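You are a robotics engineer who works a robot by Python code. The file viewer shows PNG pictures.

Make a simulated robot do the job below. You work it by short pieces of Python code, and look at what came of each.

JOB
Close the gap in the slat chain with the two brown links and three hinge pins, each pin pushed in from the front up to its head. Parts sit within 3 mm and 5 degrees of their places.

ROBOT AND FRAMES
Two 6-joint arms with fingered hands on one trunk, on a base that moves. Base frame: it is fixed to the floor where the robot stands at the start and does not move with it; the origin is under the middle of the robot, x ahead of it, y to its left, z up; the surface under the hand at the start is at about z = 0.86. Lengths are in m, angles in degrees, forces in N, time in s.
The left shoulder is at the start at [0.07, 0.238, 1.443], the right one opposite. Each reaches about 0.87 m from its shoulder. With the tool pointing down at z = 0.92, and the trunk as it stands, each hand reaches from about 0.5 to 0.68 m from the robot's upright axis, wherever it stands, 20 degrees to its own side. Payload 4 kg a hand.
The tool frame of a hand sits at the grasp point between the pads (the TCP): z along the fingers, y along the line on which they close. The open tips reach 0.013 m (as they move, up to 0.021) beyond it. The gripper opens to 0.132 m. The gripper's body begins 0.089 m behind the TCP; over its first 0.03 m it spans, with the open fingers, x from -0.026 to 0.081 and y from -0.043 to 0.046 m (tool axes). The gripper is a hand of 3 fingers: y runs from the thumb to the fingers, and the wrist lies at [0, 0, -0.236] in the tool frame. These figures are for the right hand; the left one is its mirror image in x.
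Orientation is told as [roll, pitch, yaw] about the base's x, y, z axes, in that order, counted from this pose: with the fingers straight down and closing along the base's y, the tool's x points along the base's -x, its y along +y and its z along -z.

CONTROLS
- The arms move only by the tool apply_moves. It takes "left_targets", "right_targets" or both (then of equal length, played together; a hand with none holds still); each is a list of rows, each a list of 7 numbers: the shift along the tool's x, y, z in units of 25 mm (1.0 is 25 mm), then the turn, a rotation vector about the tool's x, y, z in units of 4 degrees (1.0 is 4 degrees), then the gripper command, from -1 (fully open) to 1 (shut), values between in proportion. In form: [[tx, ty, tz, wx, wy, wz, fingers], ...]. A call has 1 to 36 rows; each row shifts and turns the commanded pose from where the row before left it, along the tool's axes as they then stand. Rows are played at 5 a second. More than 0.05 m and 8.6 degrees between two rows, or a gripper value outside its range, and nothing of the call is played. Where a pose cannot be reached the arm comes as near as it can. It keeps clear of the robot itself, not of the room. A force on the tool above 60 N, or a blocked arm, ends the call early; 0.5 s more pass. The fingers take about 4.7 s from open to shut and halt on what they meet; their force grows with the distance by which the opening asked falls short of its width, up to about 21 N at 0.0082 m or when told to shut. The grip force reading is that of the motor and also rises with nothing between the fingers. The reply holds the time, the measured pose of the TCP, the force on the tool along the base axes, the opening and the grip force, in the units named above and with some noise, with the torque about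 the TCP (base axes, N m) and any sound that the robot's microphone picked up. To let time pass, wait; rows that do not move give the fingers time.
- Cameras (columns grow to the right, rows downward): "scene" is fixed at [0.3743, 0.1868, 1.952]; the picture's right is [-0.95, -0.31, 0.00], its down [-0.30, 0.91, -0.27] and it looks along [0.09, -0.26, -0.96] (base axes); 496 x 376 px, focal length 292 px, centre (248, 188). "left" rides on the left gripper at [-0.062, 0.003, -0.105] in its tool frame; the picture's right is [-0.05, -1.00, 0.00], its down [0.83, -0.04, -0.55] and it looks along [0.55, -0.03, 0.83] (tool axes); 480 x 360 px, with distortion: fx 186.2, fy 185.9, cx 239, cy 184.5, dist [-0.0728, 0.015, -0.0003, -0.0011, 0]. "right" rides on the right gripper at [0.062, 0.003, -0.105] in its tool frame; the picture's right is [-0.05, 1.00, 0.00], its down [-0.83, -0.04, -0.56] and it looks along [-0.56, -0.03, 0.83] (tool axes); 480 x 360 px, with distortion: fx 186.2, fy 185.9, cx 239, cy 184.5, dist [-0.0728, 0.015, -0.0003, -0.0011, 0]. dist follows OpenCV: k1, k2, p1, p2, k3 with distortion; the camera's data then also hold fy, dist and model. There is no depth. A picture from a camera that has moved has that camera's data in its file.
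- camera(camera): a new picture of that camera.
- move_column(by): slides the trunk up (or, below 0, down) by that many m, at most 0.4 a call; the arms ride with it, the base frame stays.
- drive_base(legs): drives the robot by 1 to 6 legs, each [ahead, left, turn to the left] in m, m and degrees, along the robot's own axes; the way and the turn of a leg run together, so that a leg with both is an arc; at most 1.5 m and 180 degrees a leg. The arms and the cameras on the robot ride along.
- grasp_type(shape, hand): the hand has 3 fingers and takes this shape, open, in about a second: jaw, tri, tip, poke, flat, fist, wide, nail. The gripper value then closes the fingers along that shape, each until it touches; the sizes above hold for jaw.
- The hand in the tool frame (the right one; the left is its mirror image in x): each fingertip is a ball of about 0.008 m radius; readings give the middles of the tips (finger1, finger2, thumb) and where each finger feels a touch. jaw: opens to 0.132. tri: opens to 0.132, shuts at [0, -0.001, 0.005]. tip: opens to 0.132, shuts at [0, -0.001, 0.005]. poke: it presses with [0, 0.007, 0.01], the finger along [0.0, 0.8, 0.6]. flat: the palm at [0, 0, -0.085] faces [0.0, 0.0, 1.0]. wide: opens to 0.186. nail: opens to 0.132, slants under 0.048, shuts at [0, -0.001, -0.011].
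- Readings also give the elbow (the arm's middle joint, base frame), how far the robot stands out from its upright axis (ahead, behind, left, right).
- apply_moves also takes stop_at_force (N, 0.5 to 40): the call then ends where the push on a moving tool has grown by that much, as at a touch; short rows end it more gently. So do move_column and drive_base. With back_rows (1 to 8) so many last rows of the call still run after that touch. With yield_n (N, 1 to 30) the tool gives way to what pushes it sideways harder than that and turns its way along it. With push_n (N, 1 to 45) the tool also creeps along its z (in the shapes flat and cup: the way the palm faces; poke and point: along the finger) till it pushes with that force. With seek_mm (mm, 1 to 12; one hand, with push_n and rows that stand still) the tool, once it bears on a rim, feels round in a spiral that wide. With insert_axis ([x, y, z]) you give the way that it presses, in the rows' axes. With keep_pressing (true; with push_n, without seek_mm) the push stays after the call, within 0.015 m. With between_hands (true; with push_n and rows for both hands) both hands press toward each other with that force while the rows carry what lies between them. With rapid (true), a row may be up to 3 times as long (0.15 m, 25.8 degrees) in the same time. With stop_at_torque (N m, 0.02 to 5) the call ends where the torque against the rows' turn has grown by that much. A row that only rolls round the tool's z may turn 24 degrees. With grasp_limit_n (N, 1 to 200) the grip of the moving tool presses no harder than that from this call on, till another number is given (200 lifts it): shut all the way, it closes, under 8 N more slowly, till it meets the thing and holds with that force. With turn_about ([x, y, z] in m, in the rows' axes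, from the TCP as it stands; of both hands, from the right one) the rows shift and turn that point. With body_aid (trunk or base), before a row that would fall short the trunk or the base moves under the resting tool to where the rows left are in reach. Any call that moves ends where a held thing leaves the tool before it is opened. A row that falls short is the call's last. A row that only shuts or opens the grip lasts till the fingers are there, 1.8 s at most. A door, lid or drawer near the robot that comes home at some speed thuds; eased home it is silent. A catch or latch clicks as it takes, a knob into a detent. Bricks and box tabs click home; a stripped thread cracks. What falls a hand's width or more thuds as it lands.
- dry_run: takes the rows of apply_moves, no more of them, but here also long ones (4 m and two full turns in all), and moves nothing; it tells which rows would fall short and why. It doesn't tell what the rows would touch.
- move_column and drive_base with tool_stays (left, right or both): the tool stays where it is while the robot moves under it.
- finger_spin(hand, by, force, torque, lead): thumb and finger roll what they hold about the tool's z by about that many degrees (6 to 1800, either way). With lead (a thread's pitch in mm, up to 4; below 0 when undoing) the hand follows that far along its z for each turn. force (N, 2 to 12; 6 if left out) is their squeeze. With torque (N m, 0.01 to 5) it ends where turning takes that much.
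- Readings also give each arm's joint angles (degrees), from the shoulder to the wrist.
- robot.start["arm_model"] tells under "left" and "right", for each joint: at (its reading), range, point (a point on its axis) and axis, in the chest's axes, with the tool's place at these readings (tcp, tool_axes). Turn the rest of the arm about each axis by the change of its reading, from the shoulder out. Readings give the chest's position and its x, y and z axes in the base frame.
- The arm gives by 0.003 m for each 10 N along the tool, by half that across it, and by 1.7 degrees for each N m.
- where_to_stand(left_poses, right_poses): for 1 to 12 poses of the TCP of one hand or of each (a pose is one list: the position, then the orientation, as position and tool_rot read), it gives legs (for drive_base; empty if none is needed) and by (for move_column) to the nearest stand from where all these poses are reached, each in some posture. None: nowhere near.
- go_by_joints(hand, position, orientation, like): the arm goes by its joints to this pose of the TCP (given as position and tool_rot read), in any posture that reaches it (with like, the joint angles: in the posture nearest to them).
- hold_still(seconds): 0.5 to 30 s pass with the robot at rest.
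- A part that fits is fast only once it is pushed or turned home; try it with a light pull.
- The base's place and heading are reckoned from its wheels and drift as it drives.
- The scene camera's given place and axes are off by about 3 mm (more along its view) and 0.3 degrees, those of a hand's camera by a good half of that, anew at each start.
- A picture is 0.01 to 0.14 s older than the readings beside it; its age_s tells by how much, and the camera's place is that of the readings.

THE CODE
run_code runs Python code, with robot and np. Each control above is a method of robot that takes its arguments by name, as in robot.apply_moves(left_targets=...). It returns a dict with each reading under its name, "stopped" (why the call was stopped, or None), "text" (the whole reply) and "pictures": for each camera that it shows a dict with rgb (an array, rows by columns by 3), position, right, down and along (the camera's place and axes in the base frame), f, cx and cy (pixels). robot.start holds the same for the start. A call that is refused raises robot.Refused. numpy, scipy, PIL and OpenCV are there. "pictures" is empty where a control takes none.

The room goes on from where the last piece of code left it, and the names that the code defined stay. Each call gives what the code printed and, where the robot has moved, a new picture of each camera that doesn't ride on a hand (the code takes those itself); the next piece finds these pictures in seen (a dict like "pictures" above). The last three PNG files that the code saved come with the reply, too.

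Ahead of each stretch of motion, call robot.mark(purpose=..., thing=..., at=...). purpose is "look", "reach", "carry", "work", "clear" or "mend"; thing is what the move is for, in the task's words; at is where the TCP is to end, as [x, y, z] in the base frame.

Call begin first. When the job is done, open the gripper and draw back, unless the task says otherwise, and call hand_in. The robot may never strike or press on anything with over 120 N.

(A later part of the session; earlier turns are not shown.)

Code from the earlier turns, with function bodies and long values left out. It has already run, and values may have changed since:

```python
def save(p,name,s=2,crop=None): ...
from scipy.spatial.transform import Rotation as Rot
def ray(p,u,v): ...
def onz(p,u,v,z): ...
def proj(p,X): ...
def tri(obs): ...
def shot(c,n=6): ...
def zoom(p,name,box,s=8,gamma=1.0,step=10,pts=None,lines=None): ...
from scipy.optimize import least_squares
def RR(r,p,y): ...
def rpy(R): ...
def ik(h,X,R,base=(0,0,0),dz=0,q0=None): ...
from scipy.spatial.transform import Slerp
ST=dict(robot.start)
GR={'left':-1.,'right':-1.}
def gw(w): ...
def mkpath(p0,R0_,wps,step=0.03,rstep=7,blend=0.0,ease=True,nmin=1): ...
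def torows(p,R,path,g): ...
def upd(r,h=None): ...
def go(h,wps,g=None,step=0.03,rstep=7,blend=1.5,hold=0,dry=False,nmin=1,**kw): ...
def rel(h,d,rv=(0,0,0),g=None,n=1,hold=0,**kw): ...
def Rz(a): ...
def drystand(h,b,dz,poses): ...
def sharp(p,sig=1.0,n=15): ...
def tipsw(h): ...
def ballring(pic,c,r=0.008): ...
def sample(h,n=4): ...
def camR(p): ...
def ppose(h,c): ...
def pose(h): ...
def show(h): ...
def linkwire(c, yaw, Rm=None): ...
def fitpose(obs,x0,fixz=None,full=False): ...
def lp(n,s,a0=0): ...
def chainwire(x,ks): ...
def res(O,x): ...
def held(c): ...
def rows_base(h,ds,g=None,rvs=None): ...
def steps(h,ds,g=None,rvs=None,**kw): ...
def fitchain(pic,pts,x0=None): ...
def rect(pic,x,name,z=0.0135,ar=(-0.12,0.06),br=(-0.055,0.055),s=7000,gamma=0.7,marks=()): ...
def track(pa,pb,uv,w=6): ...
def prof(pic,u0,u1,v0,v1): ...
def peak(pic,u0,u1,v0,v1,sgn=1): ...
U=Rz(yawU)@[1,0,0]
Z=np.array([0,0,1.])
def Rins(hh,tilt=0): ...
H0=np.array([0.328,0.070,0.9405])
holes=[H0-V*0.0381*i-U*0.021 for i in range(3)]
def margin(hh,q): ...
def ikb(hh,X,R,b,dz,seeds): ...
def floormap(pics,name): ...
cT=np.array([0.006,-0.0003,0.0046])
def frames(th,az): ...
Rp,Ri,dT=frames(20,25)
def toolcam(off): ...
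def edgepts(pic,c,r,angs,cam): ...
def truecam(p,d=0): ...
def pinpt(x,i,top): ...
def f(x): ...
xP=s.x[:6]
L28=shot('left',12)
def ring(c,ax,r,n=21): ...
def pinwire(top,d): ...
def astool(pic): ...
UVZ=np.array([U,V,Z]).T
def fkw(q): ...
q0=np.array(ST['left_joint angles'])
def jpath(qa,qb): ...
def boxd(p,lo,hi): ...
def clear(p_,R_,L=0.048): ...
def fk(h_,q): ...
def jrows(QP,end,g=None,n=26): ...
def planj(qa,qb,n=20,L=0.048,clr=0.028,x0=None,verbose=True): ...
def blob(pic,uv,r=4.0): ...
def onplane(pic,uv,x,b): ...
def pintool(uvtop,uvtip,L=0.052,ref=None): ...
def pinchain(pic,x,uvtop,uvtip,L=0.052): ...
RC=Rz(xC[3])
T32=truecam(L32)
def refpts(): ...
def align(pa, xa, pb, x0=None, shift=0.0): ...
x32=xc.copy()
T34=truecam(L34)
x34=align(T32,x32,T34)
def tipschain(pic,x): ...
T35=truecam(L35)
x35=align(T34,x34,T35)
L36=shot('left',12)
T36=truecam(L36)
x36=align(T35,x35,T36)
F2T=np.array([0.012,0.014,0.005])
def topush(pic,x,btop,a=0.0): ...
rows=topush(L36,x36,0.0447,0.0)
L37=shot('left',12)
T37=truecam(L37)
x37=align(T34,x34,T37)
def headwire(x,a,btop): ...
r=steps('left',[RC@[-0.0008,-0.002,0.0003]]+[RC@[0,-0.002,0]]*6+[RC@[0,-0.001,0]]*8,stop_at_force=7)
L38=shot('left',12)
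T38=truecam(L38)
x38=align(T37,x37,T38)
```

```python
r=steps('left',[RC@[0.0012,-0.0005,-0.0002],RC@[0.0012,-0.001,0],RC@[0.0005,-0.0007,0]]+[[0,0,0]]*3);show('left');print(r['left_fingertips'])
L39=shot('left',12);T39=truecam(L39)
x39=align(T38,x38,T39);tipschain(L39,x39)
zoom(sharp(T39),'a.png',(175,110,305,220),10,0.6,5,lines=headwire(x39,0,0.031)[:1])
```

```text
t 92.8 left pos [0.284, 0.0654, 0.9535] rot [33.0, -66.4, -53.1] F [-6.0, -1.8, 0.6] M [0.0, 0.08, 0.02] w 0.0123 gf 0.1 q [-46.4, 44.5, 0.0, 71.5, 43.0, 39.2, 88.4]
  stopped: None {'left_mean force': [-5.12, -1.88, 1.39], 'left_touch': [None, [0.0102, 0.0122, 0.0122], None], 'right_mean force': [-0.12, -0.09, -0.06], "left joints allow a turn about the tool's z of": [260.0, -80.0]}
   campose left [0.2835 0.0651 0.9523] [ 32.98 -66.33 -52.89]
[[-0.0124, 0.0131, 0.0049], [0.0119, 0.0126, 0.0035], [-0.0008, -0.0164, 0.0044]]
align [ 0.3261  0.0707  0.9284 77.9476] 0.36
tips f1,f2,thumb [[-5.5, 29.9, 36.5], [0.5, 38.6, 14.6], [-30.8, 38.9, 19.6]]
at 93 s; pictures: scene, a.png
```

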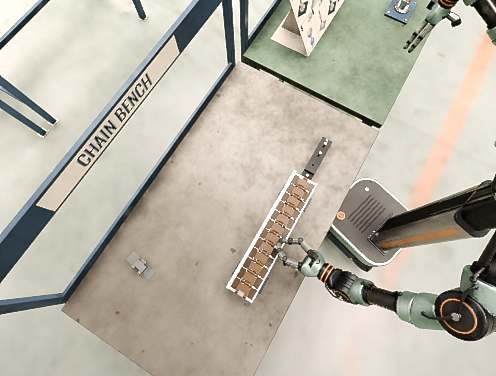

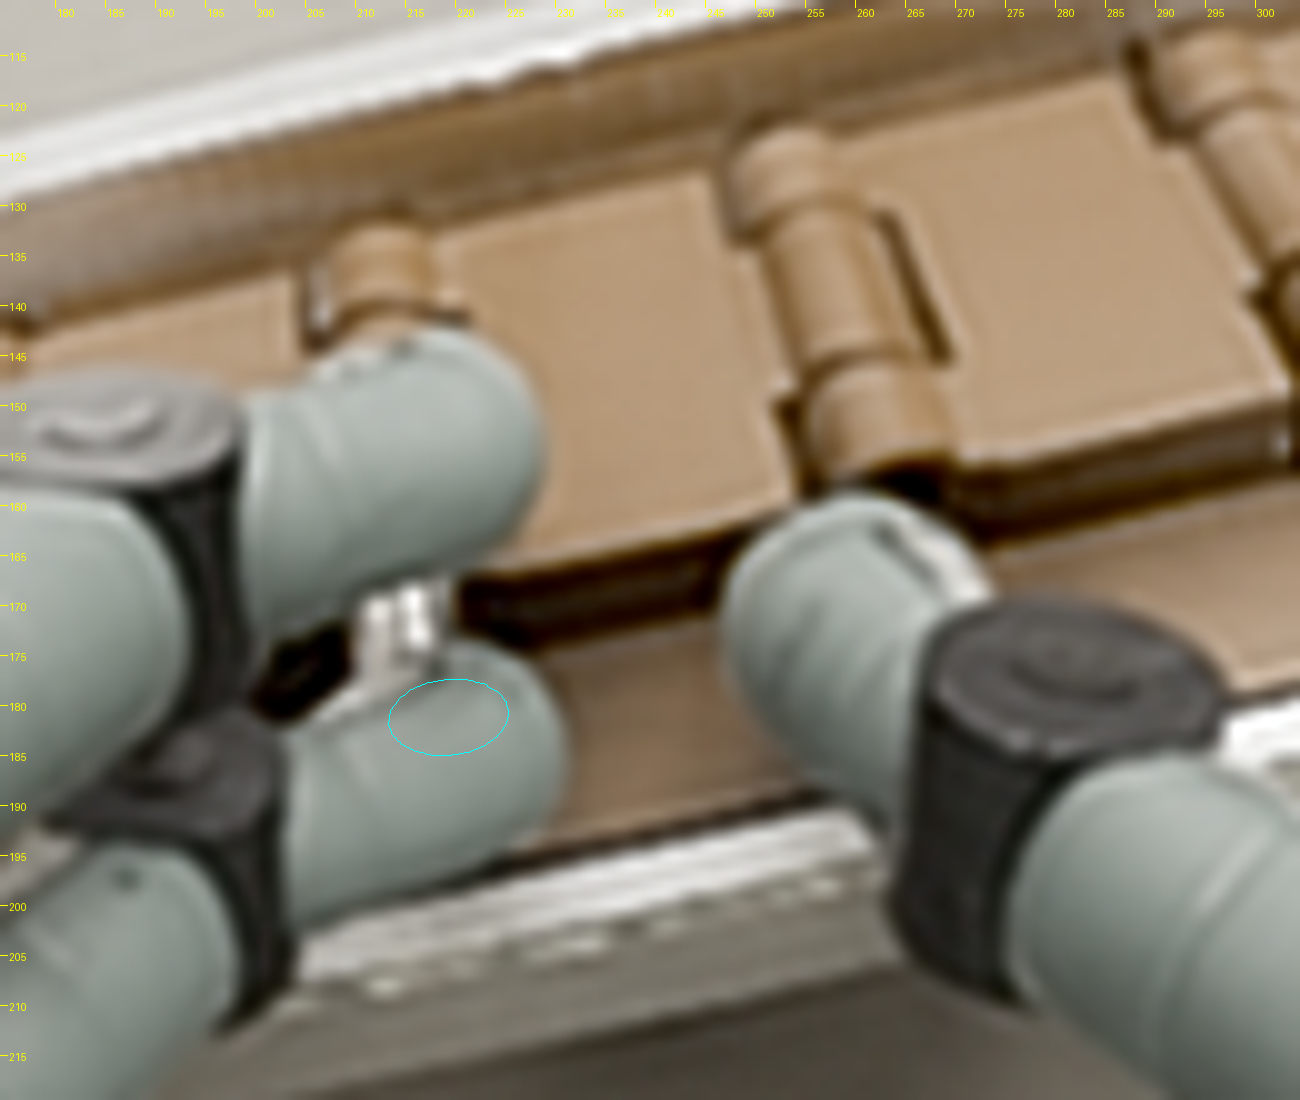

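```python
robot.mark(purpose='clear',thing='first hinge pin',at=[0.238,0.06,0.95])
d=RC@[-0.008,0.045,0.0]
r=steps('left',[RC@[0,0.004,0]]+[d*w for w in (0.2,0.3,0.3,0.2)]);show('left')
L40=shot('left',12);T40=truecam(L40)
x40=align(T37,x37,T40)
zoom(sharp(T40),'a.png',(160,80,330,170),8,0.6,5,lines=headwire(x40,0,0.031)[:1]+headwire(x40,0.0381,0.031)[:1])
PT=[pinpt(xP,i,1) for i in range(3)]
tg2=PT[1]+Z*0.010-Rp@cT
qP,e,_=ik('left',tg2,Rp,ST['robot x, y, heading'],0.041,q0);print(qP,e)
x0=np.zeros(18);x0[0]=-32;x0[2]=32
QP=planj(np.array(ST['left_joint angles']),qP,L=0.01,x0=x0,clr=0.025)
rows=jrows(QP,(tg2,Rp),gw(0.014),n=22);A_=np.array(rows);print(np.linalg.norm(A_[:,:3],axis=1).max()*25,np.linalg.norm(A_[:,3:6],axis=1).max()*4)
print(robot.dry_run(left_targets=rows)['text'])
```

```text
t 94.5 left pos [0.2371, 0.0695, 0.9504] rot [33.2, -66.3, -53.1] F [-0.9, -0.1, -1.5] M [0.01, 0.0, -0.02] w 0.0123 gf 0.1 q [-52.3, 42.6, 0.0, 74.3, 44.9, 43.5, 85.0]
  stopped: None {"left joints allow a turn about the tool's z of": [250.0, -80.0]}
   campose left [0.2381 0.0686 0.9506] [ 33.17 -66.3  -53.11]
align [ 0.3273  0.0715  0.9282 77.8702] 0.49
[  11.    9.    0.   79.   25. -103.  114.] 0.0
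[-52.  43.  74.  45.  44.  85.] tcp [-0.091 -0.02   0.012] tip [-0.079 -0.019  0.005] 0.032
[-53.  43.  78.  45.  38.  87.] tcp [-0.088 -0.04   0.004] tip [-0.076 -0.039 -0.004] 0.029
[-54.  44.  82.  44.  32.  88.] tcp [-0.085 -0.06  -0.004] tip [-0.074 -0.06  -0.013] 0.027
[-54.  45.  85.  44.  26.  90.] tcp [-0.084 -0.08  -0.011] tip [-0.073 -0.081 -0.02 ] 0.026
[-54.  46.  88.  44.  20.  92.] tcp [-0.083 -0.101 -0.017] tip [-0.073 -0.102 -0.027] 0.025
[-53.  47.  92.  44.  13.  94.] tcp [-0.082 -0.121 -0.022] tip [-0.073 -0.122 -0.033] 0.025
[-53.  47.  95.  43.   6.  96.] tcp [-0.081 -0.141 -0.027] tip [-0.073 -0.143 -0.039] 0.025
[-51.  47.  98.  43.  -2.  98.] tcp [-0.081 -0.161 -0.031] tip [-0.074 -0.163 -0.043] 0.025
[-49.  47. 100.  43. -10. 101.] tcp [-0.081 -0.18  -0.034] tip [-0.075 -0.183 -0.047] 0.026
[-46.  45. 103.  43. -19. 102.] tcp [-0.081 -0.2   -0.036] tip [-0.076 -0.202 -0.049] 0.027
[-43.  43. 105.  42. -29. 104.] tcp [-0.081 -0.22  -0.037] tip [-0.078 -0.222 -0.05 ] 0.027
[-39.  40. 107.  42. -39. 105.] tcp [-0.081 -0.239 -0.036] tip [-0.079 -0.242 -0.05 ] 0.028
[-35.  37. 108.  41. -49. 107.] tcp [-0.08  -0.258 -0.034] tip [-0.079 -0.261 -0.049] 0.027
[-30.  33. 108.  40. -58. 108.] tcp [-0.076 -0.277 -0.032] tip [-0.076 -0.279 -0.046] 0.024
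[-25.  29. 107.  38. -67. 108.] tcp [-0.071 -0.295 -0.03 ] tip [-0.072 -0.297 -0.044] 0.025
[-19.  25. 105.  37. -76. 109.] tcp [-0.063 -0.312 -0.028] tip [-0.065 -0.315 -0.042] 0.032
[-14.  21. 101.  35. -83. 110.] tcp [-0.053 -0.329 -0.026] tip [-0.056 -0.331 -0.04 ] 0.037
[ -8.  18.  97.  32. -89. 111.] tcp [-0.041 -0.345 -0.024] tip [-0.045 -0.347 -0.038] 0.029
[ -1.  15.  92.  30. -94. 112.] tcp [-0.027 -0.361 -0.022] tip [-0.032 -0.363 -0.035] 0.023
[  5.  12.  85.  28. -99. 113.] tcp [-0.014 -0.378 -0.018] tip [-0.02  -0.38  -0.031] 0.008
[  11.    9.   79.   25. -103.  114.] tcp [-0.001 -0.396 -0.01 ] tip [-0.008 -0.398 -0.023] 0.003
21.80942894304076 5.091484426505375
every row is in reach
left fingertips at the last pose, as now bent (base frame): [[0.259, -0.305, 0.92], [0.236, -0.301, 0.925], [0.247, -0.333, 0.929]]
at 94 s; pictures: scene, a.png
```

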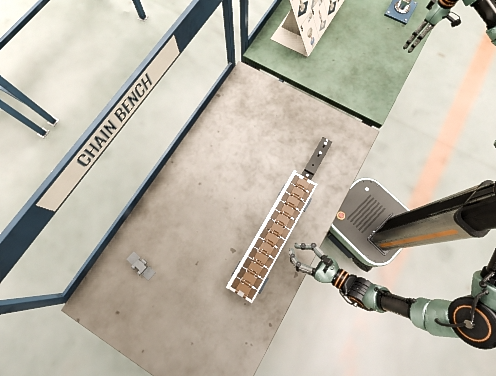

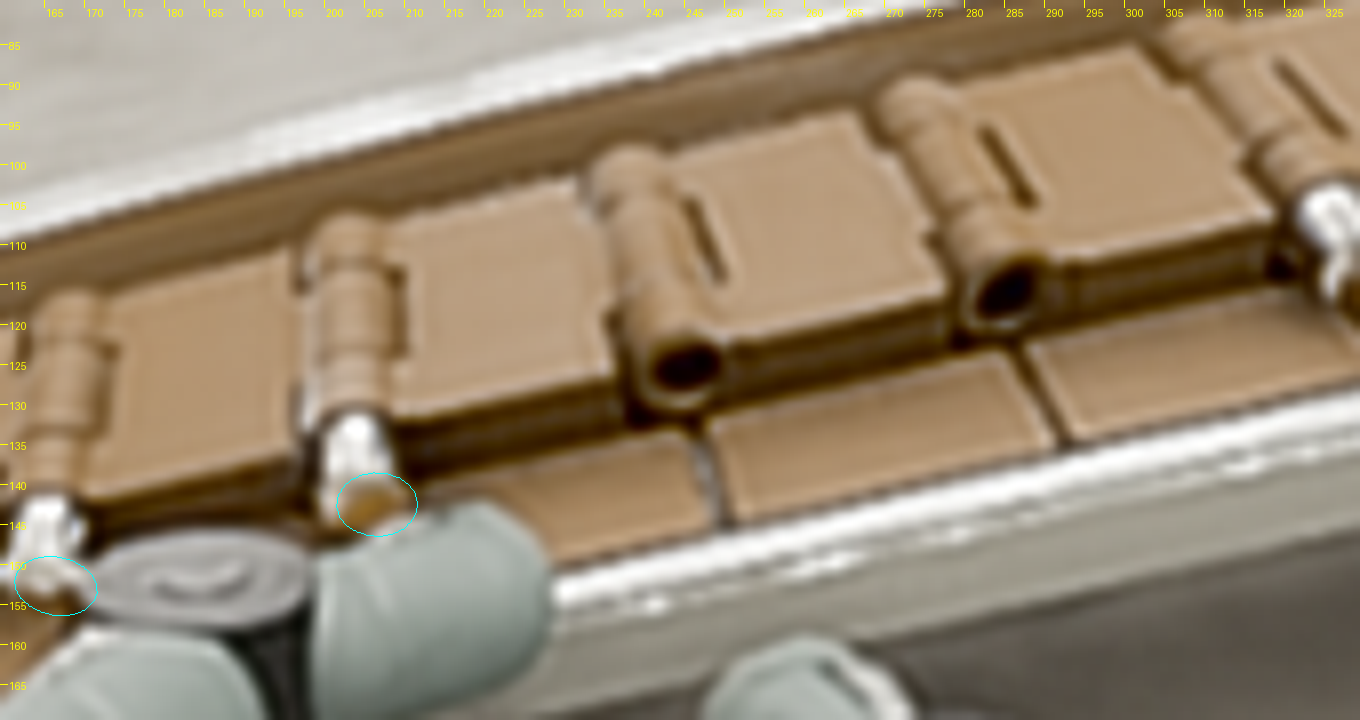

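```python
PINV=[-0.45,-0.39]
def clear(p_,R_,L=0.048):
    o=[]
    for x in [cT+dT*L,cT+dT*L/2,[-0.012,0.016,0.005],[0.012,0.016,0.005],[0,-0.016,0.004]]:
        y=(p_+R_@x-H0)@UVZ
        o.append(min(boxd(y,[-0.047,-0.278,-0.1],[0.051,0.2,0.007]),boxd(y,[-0.02,-0.48,-0.1],[0.02,-0.32,-0.056]),boxd(y,[-0.007,PINV[0],-0.1],[0.004,PINV[1],-0.025]) if PINV else 1,boxd(y,[-0.18,-1,-0.3],[1,1,-0.08])))
    return np.array(o)-[0,0,0.008,0.008,0.008]
qP,e,_=ik('left',tg2+Z*0.018,Rp,ST['robot x, y, heading'],0.041,q0)
QP=planj(np.array(ST['left_joint angles']),qP,L=0.005,x0=x0,clr=0.022)
rows=jrows(QP,(tg2+Z*0.018,Rp),gw(0.014),n=22)+[[*map(float,dT*s_/0.025),0,0,0,gw(0.014)] for s_ in (0.005,0.007,0.004,0.002,0)]
print(robot.dry_run(left_targets=rows)['text'])
```

```text
[-52.  43.  74.  45.  44.  85.] tcp [-0.091 -0.02   0.012] tip [-0.084 -0.019  0.005] 0.03
[-53.  44.  78.  45.  38.  87.] tcp [-0.09  -0.041  0.004] tip [-0.083 -0.041 -0.004] 0.024
[-54.  45.  82.  44.  32.  89.] tcp [-0.09  -0.062 -0.003] tip [-0.084 -0.062 -0.012] 0.022
[-55.  46.  86.  44.  26.  91.] tcp [-0.091 -0.084 -0.009] tip [-0.086 -0.085 -0.018] 0.022
[-56.  47.  90.  44.  20.  93.] tcp [-0.092 -0.105 -0.014] tip [-0.087 -0.106 -0.023] 0.022
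[-56.  48.  93.  44.  14.  95.] tcp [-0.093 -0.127 -0.018] tip [-0.089 -0.128 -0.028] 0.022
[-55.  48.  97.  44.   7.  98.] tcp [-0.093 -0.148 -0.022] tip [-0.09  -0.149 -0.031] 0.022
[-54.  49. 100.  44.  -1. 100.] tcp [-0.094 -0.169 -0.024] tip [-0.091 -0.17  -0.034] 0.022
[-52.  48. 103.  44. -10. 103.] tcp [-0.094 -0.189 -0.026] tip [-0.093 -0.191 -0.036] 0.023
[-49.  47. 106.  43. -19. 105.] tcp [-0.095 -0.21  -0.027] tip [-0.094 -0.212 -0.037] 0.023
[-46.  45. 108.  43. -29. 107.] tcp [-0.095 -0.231 -0.026] tip [-0.096 -0.233 -0.036] 0.024
[-41.  42. 110.  43. -40. 108.] tcp [-0.095 -0.251 -0.024] tip [-0.096 -0.253 -0.034] 0.025
[-37.  39. 112.  42. -51. 110.] tcp [-0.094 -0.271 -0.019] tip [-0.096 -0.273 -0.029] 0.024
[-31.  34. 112.  41. -62. 111.] tcp [-0.09  -0.29  -0.014] tip [-0.093 -0.292 -0.024] 0.021
[-26.  30. 111.  40. -72. 111.] tcp [-0.084 -0.308 -0.008] tip [-0.088 -0.31  -0.018] 0.021
[-20.  26. 109.  38. -81. 112.] tcp [-0.075 -0.325 -0.004] tip [-0.08  -0.327 -0.013] 0.029
[-13.  22. 106.  36. -89. 113.] tcp [-0.064 -0.341 -0.   ] tip [-0.069 -0.343 -0.009] 0.041
[ -7.  18. 101.  34. -95. 113.] tcp [-0.049 -0.355  0.002] tip [-0.055 -0.357 -0.007] 0.043
[ -1.  15.  96.  31. -99. 114.] tcp [-0.033 -0.369  0.002] tip [-0.039 -0.371 -0.006] 0.029
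[   5.   12.   89.   28. -103.  114.] tcp [-0.017 -0.382  0.003] tip [-0.023 -0.384 -0.005] 0.021
[  11.    9.   82.   25. -106.  115.] tcp [-0.001 -0.397  0.006] tip [-0.008 -0.399 -0.001] 0.014
every row is in reach
left fingertips at the last pose, as now bent (base frame): [[0.259, -0.305, 0.92], [0.236, -0.301, 0.926], [0.247, -0.333, 0.929]]
at 94 s; pictures: scene
```

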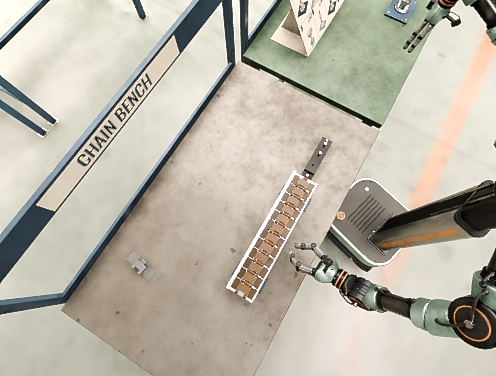

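```python
robot.mark(purpose='reach',thing='second hinge pin',at=list(map(float,tg2-Z*0.014)))
GR['left']=gw(0.014)
r=upd(robot.apply_moves(left_targets=rows),'left');show('left');print(tg2,r['left_fingertips'])
L41=shot('left',12)
zoom(sharp(truecam(L41)),'a.png',(130,110,330,215),7,0.7,5,pts=[pinpt(xP,i,t) for i in range(3) for t in (0,1)])
```

```text
t 100.4 left pos [0.2486, -0.3176, 0.9328] rot [-10.5, 17.3, -6.0] F [0.5, 0.2, 0.3] M [-0.01, 0.0, 0.03] w 0.0138 gf 0.1 q [10.2, 9.7, 0.0, 80.8, 25.8, -102.9, 114.2]
  stopped: None {"left joints allow a turn about the tool's z of": [280.0, -50.0]}
   campose left [ 0.2474 -0.3162  0.9321] [-10.45  17.19  -5.92]
[ 0.2496 -0.3161  0.9282] [[-0.0123, 0.0149, 0.0051], [0.0116, 0.0147, 0.0063], [-0.0008, -0.0164, 0.0044]]
at 100 s; pictures: scene, a.png
```

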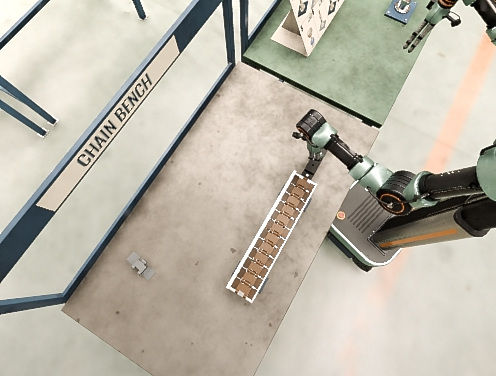

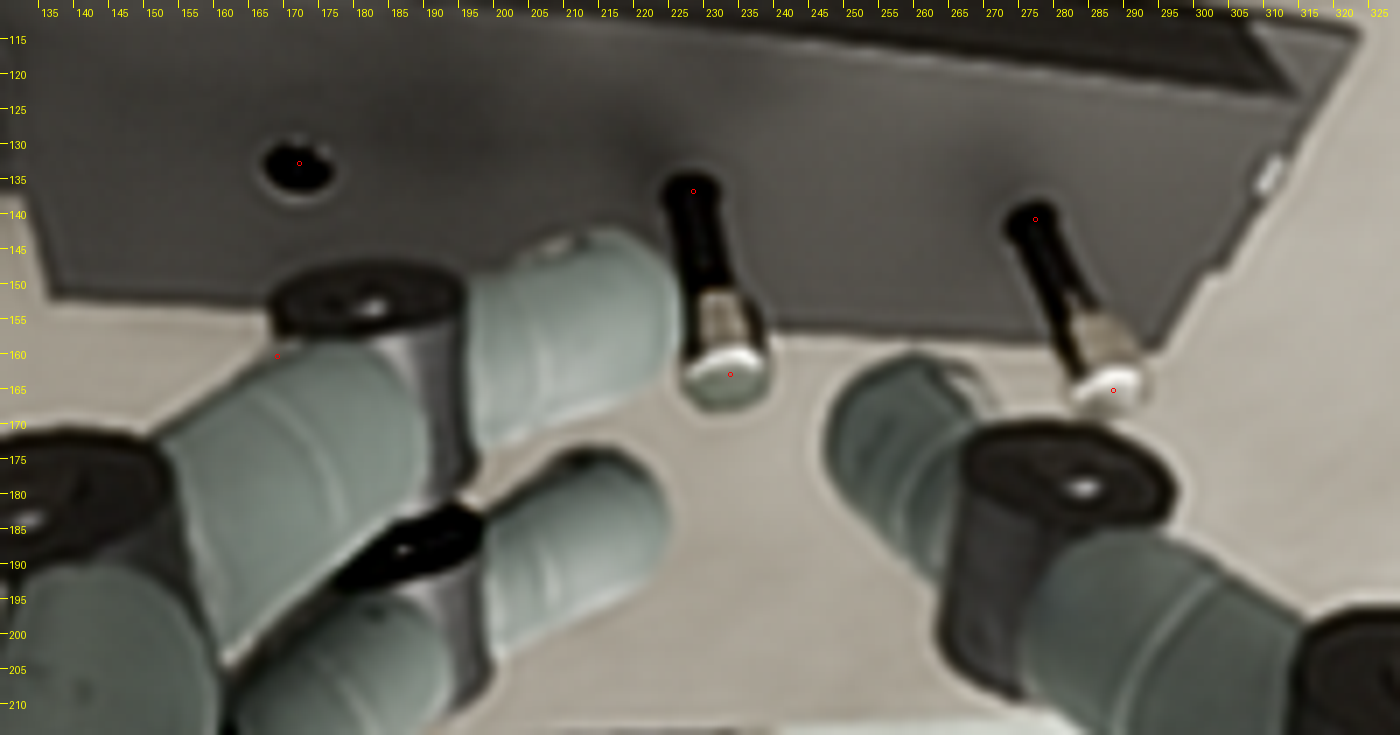

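```python
def pinoff(pic,obs,i):
    s=least_squares(lambda d:np.r_[np.concatenate([(proj(truecam(pic,d*1e-3),pinpt(xP,j,t))[0]-uv)/0.35 for j,t,uv in obs]),d/0.9],np.zeros(3))
    p,R=ppose('left',pic);e=pinpt(xP,i,1)-(p+s.x*1e-3+R@cT);print('cam corr',s.x,s.fun.round(1),'top - pinch in m,n,z',(e@Rz(25))*1000);return e
print('pin 1 was');pinoff(L28,[(0,1,(236.7,185.6)),(1,0,(282.8,157.3)),(2,0,(326,160.5)),(2,1,(342.5,186.3))],0)
e=pinoff(L41,[(0,0,(172.2,133.7)),(1,0,(228.3,137)),(2,0,(277,141.2)),(1,1,(233.3,163.7)),(2,1,(288,165.7))],1)
d=e-Rz(25)@[-0.0007,0.0003,0.0048]
r=steps('left',[d*[0.5,0.5,0.2],d*[0.4,0.4,0.35],d*[0.1,0.1,0.3],d*[0,0,0.15],[0,0,0]]);show('left')
L42=shot('left',12)
zoom(astool(sharp(L42)),'a.png',(150,130,320,215),8,0.7,5,lines=pinwire(cT-dT*0.0045,dT)[:1])
```

```text
pin 1 was
cam corr [-0.1504  0.4007  0.0928] [ 0.1 -0.4 -0.5  0.6  0.4 -0.9 -0.1  0.7 -0.2  0.4  0.1] top - pinch in m,n,z [-0.3652  1.1146  4.7934]
cam corr [ 0.4544 -0.3153 -0.0221] [-0.3 -0.8 -0.1  1.1 -0.1  0.3  0.4 -0.7  0.2  0.2  0.5 -0.4 -0. ] top - pinch in m,n,z [  1.7632  -0.3058 -13.9067]
t 101.5 left pos [0.2512, -0.3159, 0.9115] rot [-10.5, 17.3, -6.0] F [0.7, 0.3, 0.2] M [0.0, 0.01, 0.02] w 0.0138 gf 0.0 q [11.2, 9.4, 0.0, 75.9, 25.1, -99.4, 112.4]
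  stopped: None {"left joints allow a turn about the tool's z of": [280.0, -60.0]}
   campose left [ 0.2508 -0.316   0.9112] [-10.49  17.29  -5.91]
at 102 s; pictures: scene, a.png
```

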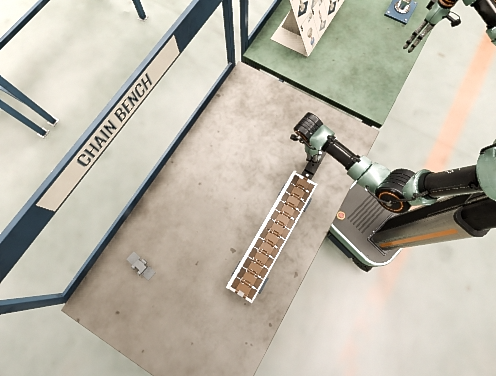

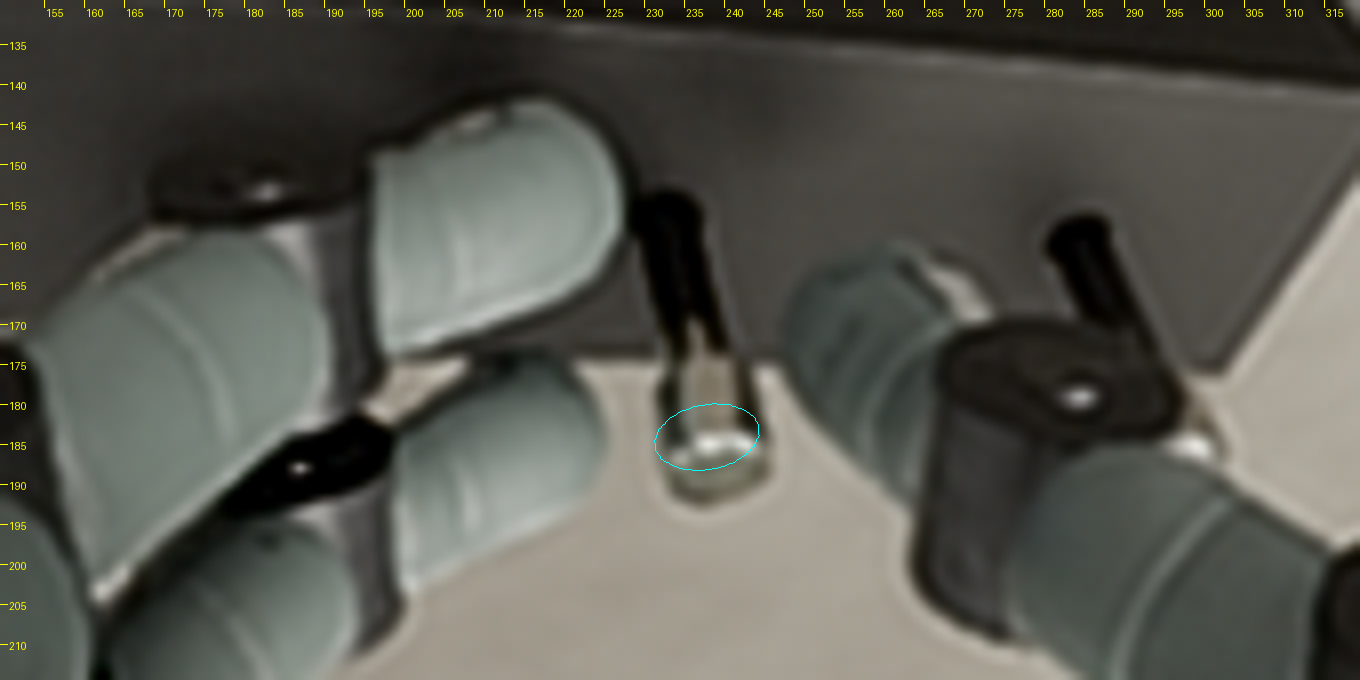

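```python
e=pinoff(L42,[(1,0,(233,156.2)),(2,0,(284.3,159)),(1,1,(239.2,188.1))],1)
d=e-Rz(25)@[-0.0005,0.0003,0.005]
r=steps('left',[d,[0,0,0],[0,0,0]]);show('left')
L43=shot('left',12)
zoom(astool(sharp(L43)),'a.png',(150,130,320,215),8,0.7,5,lines=pinwire(cT-dT*0.0045,dT)[:1])
uv=np.array([(233,156.2),(284.3,159),(239.2,188.1)]);q=track(L42,L43,uv,5);print(q)
e=pinoff(L43,[(1,0,q[0]),(2,0,q[1]),(1,1,q[2])],1)
```

```text
cam corr [-0.219   0.3813  0.0938] [-0.5  0.7  0.6  0.4 -0.1 -0.8 -0.2  0.4  0.1] top - pinch in m,n,z [-1.0598  0.0002  6.8981]
t 102.2 left pos [0.2498, -0.3157, 0.9143] rot [-10.5, 17.2, -6.0] F [0.6, -0.7, 1.2] M [-0.01, -0.01, -0.02] w 0.0138 gf 0.0 q [10.9, 9.4, 0.0, 76.6, 25.2, -99.8, 112.6]
  stopped: None {'left_mean force': [-0.03, 0.1, -0.12], 'right_mean force': [0.26, 0.34, -0.19], "left joints allow a turn about the tool's z of": [280.0, -60.0]}
   campose left [ 0.2504 -0.3157  0.9139] [-10.41  17.1   -5.93]
[[232.8465 154.2779]
 [283.6057 156.8316]
 [238.9809 184.8528]]
cam corr [0.1918 0.2916 0.1402] [-0.4 -0.2  0.7  0.8 -0.2 -0.4  0.2  0.3  0.2] top - pinch in m,n,z [-1.2372 -0.2041  4.1912]
at 102 s; pictures: scene, a.png
```

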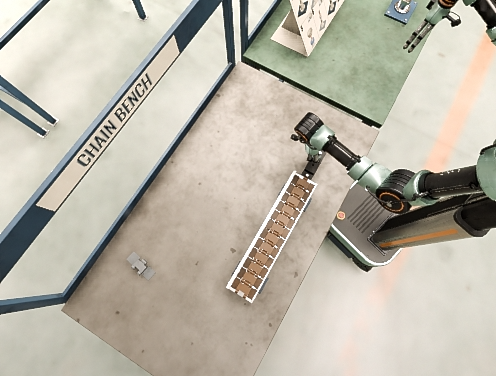

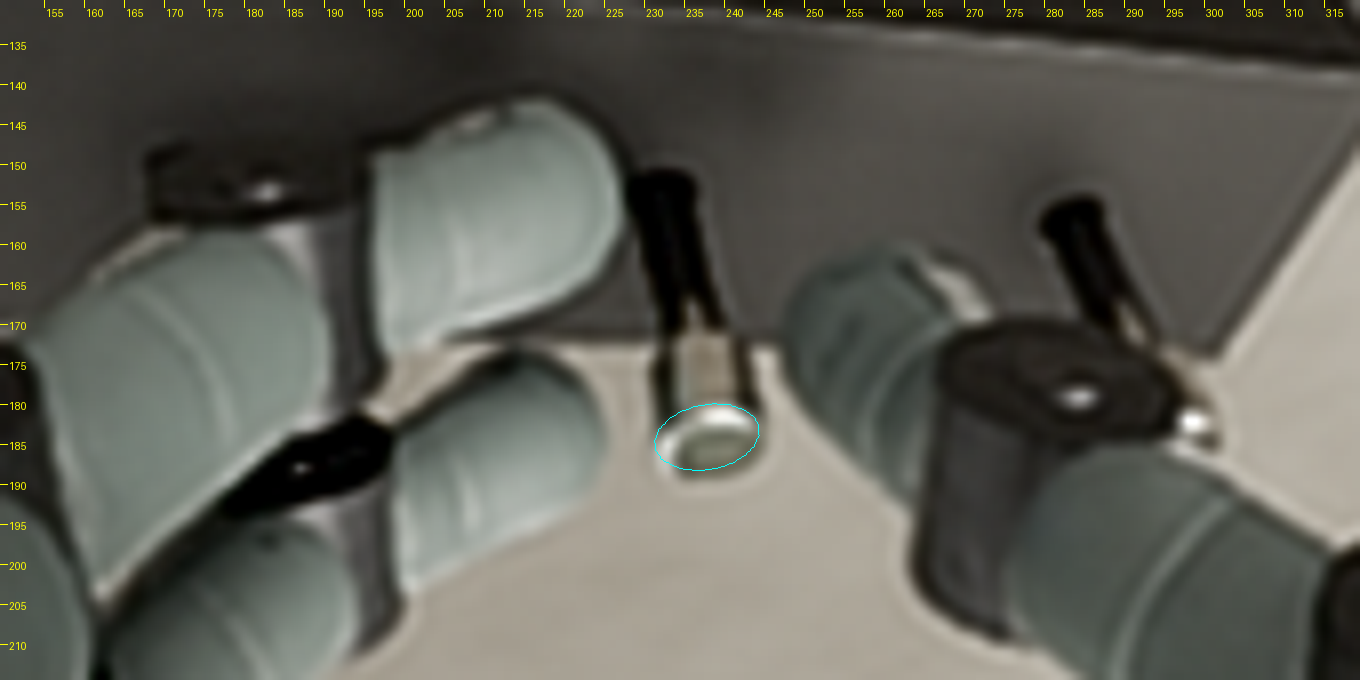

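```python
r=steps('left',[[0,0,0]]*3,g=1.0,grasp_limit_n=7);print(r['left_fingertips'])
L44=shot('left',8)
zoom(astool(sharp(L44)),'a.png',(200,130,280,205),10,0.7,5,lines=pinwire(cT-dT*0.0045,dT)[:1])
tt=r.get('left_touch')
if tt and tt[1] and tt[2]:
    robot.mark(purpose='carry',thing='second hinge pin',at=[0.243,0.048,0.949])
    r=steps('left',[[0,0,z] for z in (0.002,0.005,0.007,0.008,0.008,0.005)]);print(r['left_fingertips'])
    L45=shot('left',12)
    zoom(astool(sharp(L45)),'b.png',(195,105,285,205),12,0.7,5,lines=pinwire(cT-dT*0.0045,dT)[:3])
```

```text
t 103.8 left pos [0.2496, -0.3157, 0.9141] rot [-10.5, 17.3, -6.0] F [0.8, 0.2, 0.2] M [0.01, -0.01, -0.01] w 0.0002 gf 7.2 q [10.9, 9.4, 0.0, 76.5, 25.1, -99.8, 112.6]
  stopped: None {'left_mean force': [0.05, 0.27, 0.22], 'left_touch': [None, [0.0094, 0.0054, 0.0059], [0.0033, -0.0034, 0.0053]], 'right_mean force': [-0.02, 0.01, 0.09], "left joints allow a turn about the tool's z of": [280.0, -60.0]}
[[-0.0122, 0.0027, 0.0032], [0.0126, 0.0103, 0.0058], [0.0001, -0.0077, 0.0043]]
t 105.3 left pos [0.2504, -0.3155, 0.9485] rot [-10.5, 17.2, -5.9] F [-0.5, 0.3, -0.5] M [0.02, -0.02, 0.02] w 0.0004 gf 7.2 q [10.4, 10.4, 0.0, 83.5, 26.7, -105.5, 115.4]
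  stopped: None {'left_touch': [None, [0.0096, 0.0048, 0.0062], [0.0048, -0.003, 0.0046]], "left joints allow a turn about the tool's z of": [280.0, -50.0]}
[[-0.0122, 0.0027, 0.0032], [0.0126, 0.0103, 0.0058], [0.0001, -0.0077, 0.0043]]
at 105 s; pictures: scene, a.png, b.png
```

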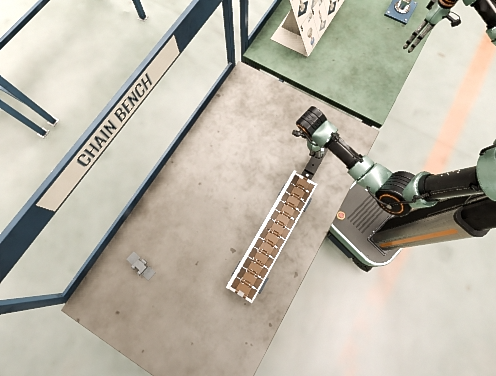

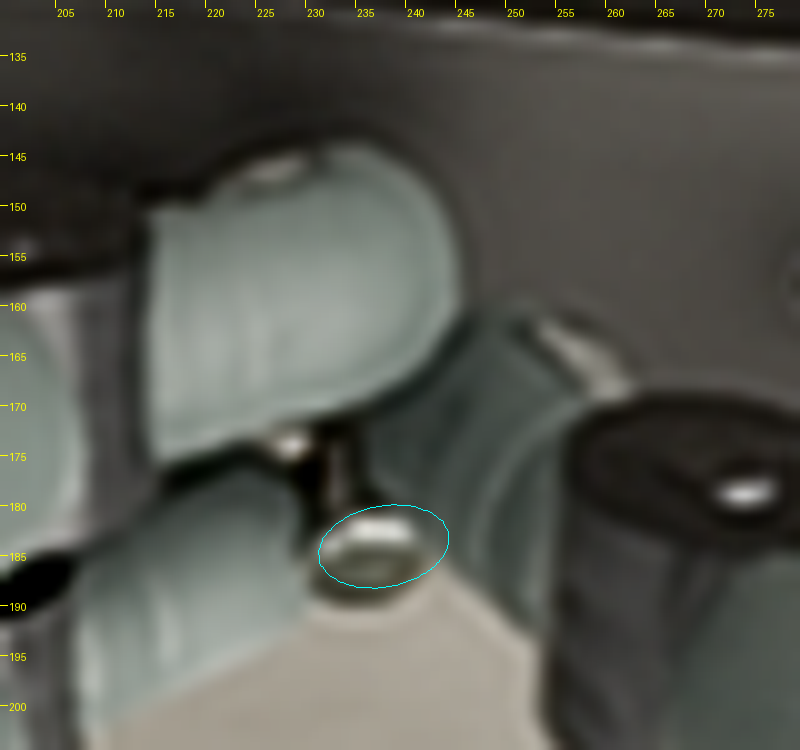

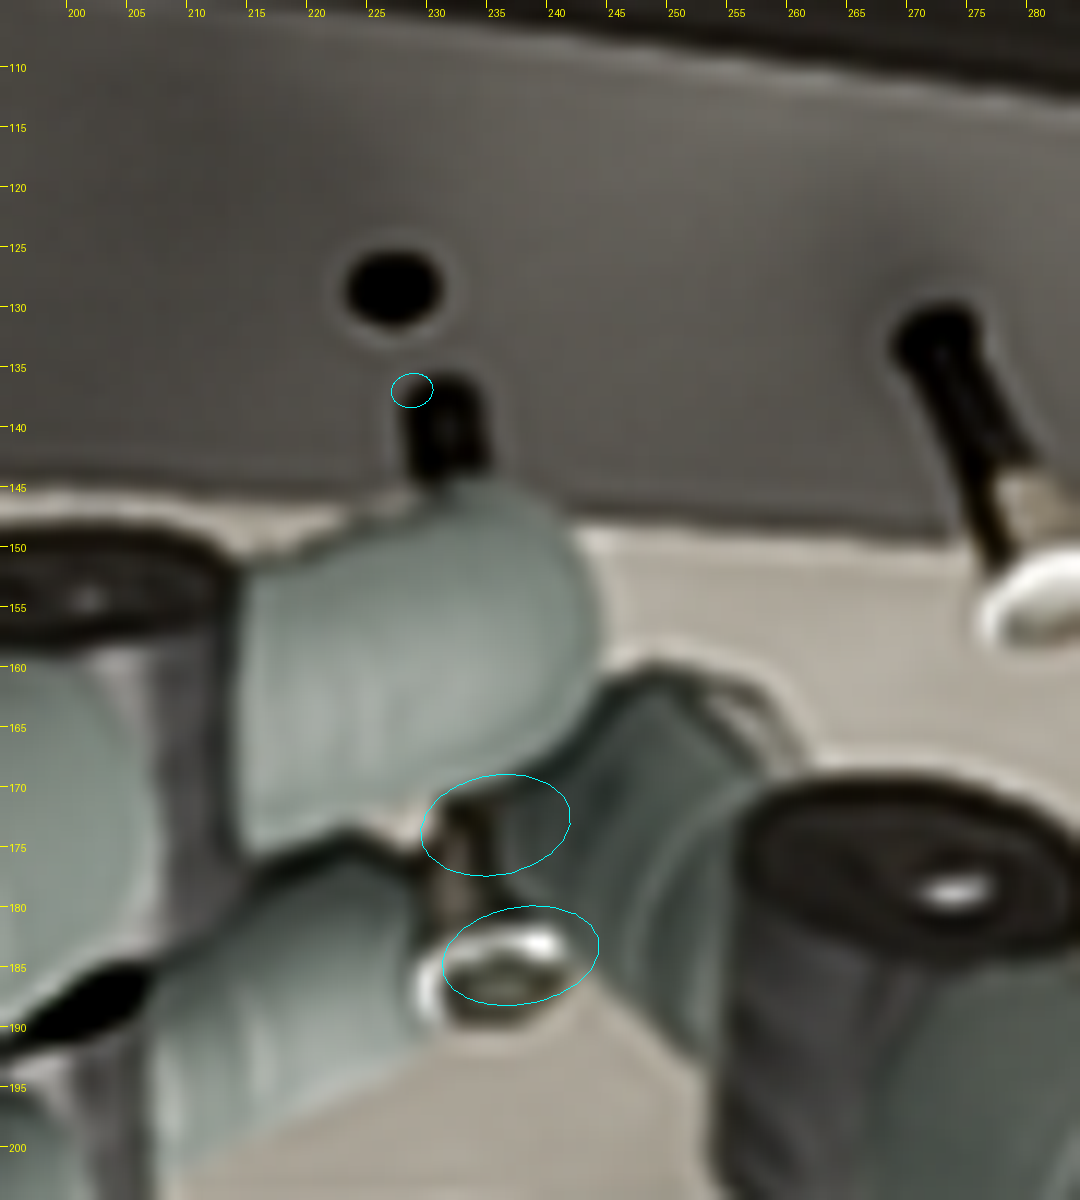

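```python
PINV=[-0.45,-0.435]
tgt=holes[1]-U*0.085+Z*0.004-Ri@cT
qI,e,_=ik('left',tgt,Ri,ST['robot x, y, heading'],0.041,[-55,45,0,80,60,45,60]);print(qI,e)
QP=planj(np.array(ST['left_joint angles']),qI,clr=0.026)
rows=jrows(QP,(tgt,Ri),n=25);A_=np.array(rows);print(np.linalg.norm(A_[:,:3],axis=1).max()*25,np.linalg.norm(A_[:,3:6],axis=1).max()*4)
print(robot.dry_run(left_targets=rows)['text'])
```

```text
[-56.  40.   0.  82.  56.  42.  57.] 0.0
[  10.   10.   84.   27. -106.  115.] tcp [ 0.003 -0.392  0.01 ] tip [-0.004 -0.394 -0.04 ] 0.016
[   5.   13.   91.   30. -104.  114.] tcp [-0.011 -0.381  0.014] tip [-0.015 -0.384 -0.036] 0.02
[  -1.   16.   98.   33. -101.  113.] tcp [-0.027 -0.371  0.019] tip [-0.027 -0.375 -0.031] 0.026
[ -6.  19. 104.  36. -97. 112.] tcp [-0.043 -0.36   0.022] tip [-0.04  -0.366 -0.028] 0.034
[-13.  23. 109.  38. -91. 110.] tcp [-0.058 -0.349  0.022] tip [-0.051 -0.356 -0.028] 0.042
[-19.  27. 112.  41. -83. 109.] tcp [-0.071 -0.336  0.019] tip [-0.061 -0.344 -0.031] 0.039
[-25.  32. 114.  43. -74. 107.] tcp [-0.082 -0.322  0.012] tip [-0.069 -0.331 -0.036] 0.03
[-31.  36. 115.  45. -63. 104.] tcp [-0.091 -0.307  0.005] tip [-0.074 -0.318 -0.042] 0.025
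[-38.  40. 114.  47. -51. 102.] tcp [-0.098 -0.29  -0.003] tip [-0.077 -0.302 -0.048] 0.026
[-43.  44. 113.  48. -38.  98.] tcp [-0.103 -0.272 -0.01 ] tip [-0.078 -0.285 -0.052] 0.028
[-48.  46. 111.  49. -27.  95.] tcp [-0.107 -0.252 -0.014] tip [-0.078 -0.266 -0.054] 0.026
[-52.  47. 108.  50. -15.  91.] tcp [-0.11  -0.231 -0.017] tip [-0.077 -0.244 -0.053] 0.027
[-55.  48. 105.  50.  -6.  86.] tcp [-0.114 -0.209 -0.017] tip [-0.077 -0.222 -0.05 ] 0.03
[-58.  47. 103.  51.   3.  82.] tcp [-0.118 -0.187 -0.016] tip [-0.078 -0.199 -0.046] 0.031
[-59.  46. 100.  51.  11.  78.] tcp [-0.121 -0.166 -0.015] tip [-0.079 -0.176 -0.041] 0.032
[-60.  44.  97.  52.  17.  74.] tcp [-0.123 -0.145 -0.013] tip [-0.079 -0.153 -0.036] 0.032
[-60.  43.  94.  52.  23.  70.] tcp [-0.124 -0.124 -0.01 ] tip [-0.078 -0.13  -0.03 ] 0.031
[-59.  42.  91.  53.  28.  66.] tcp [-0.123 -0.104 -0.006] tip [-0.075 -0.107 -0.023] 0.028
[-58.  41.  88.  54.  33.  63.] tcp [-0.119 -0.083 -0.001] tip [-0.07  -0.084 -0.014] 0.023
[-57.  40.  85.  55.  37.  60.] tcp [-0.114 -0.061  0.006] tip [-0.064 -0.06  -0.004] 0.017
[-56.  40.  82.  56.  42.  57.] tcp [-0.109 -0.039  0.015] tip [-0.059 -0.036  0.008] 0.012
20.456882525826316 5.29626487791182
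every row is in reach
left fingertips at the last pose, as now bent (base frame): [[0.22, 0.048, 0.962], [0.221, 0.066, 0.945], [0.215, 0.046, 0.947]]
at 105 s; pictures: scene
```

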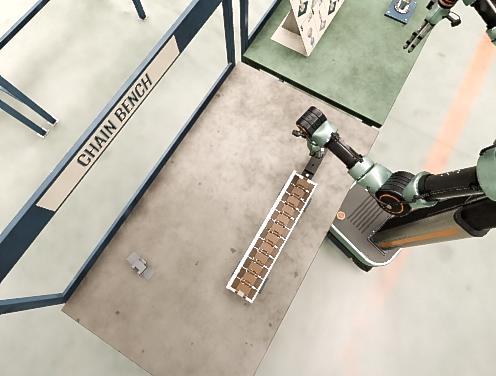

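```python
rows=rows+[[*map(float,dT*s_/0.025),0,0,0,1.0] for s_ in (0.004,0.007,0.007,0.004,0)]
r=upd(robot.apply_moves(left_targets=rows),'left');show('left')
L46=shot('left',12);T46=truecam(L46)
x46=align(T32,x32,T46,x0=[0.3263,0.072,0.9292,77.9],shift=-0.066)
UT,UP=(237,186.1),(230.3,138.3)
_=pinchain(L46,x46,UT,UP)
def holewire(x,a): return [ring(x[:3]+Rz(x[3])@[a,0.0215,0.011],Rz(x[3])@[0,-1,0],0.004)]
zoom(sharp(T46),'a.png',(180,70,330,200),9,0.6,5,lines=chainwire(x46,[-3])+holewire(x46,-0.0381)+holewire(x46,-0.0762))
zoom(sharp(L46),'b.png',(205,110,255,155),20,0.8,5)
```

```text
t 111.4 left pos [0.2371, 0.0505, 0.9502] rot [53.3, -54.9, -71.0] F [0.3, 0.5, -0.1] M [0.01, -0.02, 0.0] w 0.0 gf 6.8 q [-53.4, 40.6, 0.0, 81.4, 56.8, 39.5, 56.8]
  stopped: None {'left_touch': [None, [0.0094, 0.0038, 0.0053], [0.0042, -0.0043, 0.0047]], "left joints allow a turn about the tool's z of": [230.0, -110.0]}
   campose left [0.2364 0.0505 0.9519] [ 53.14 -54.96 -70.88]
align [ 0.325   0.074   0.9297 78.0105] 0.75
top [-37.7449  84.7901  15.3105] tip [-39.8097  32.8393  14.3852]
at 111 s; pictures: scene, a.png, b.png
```

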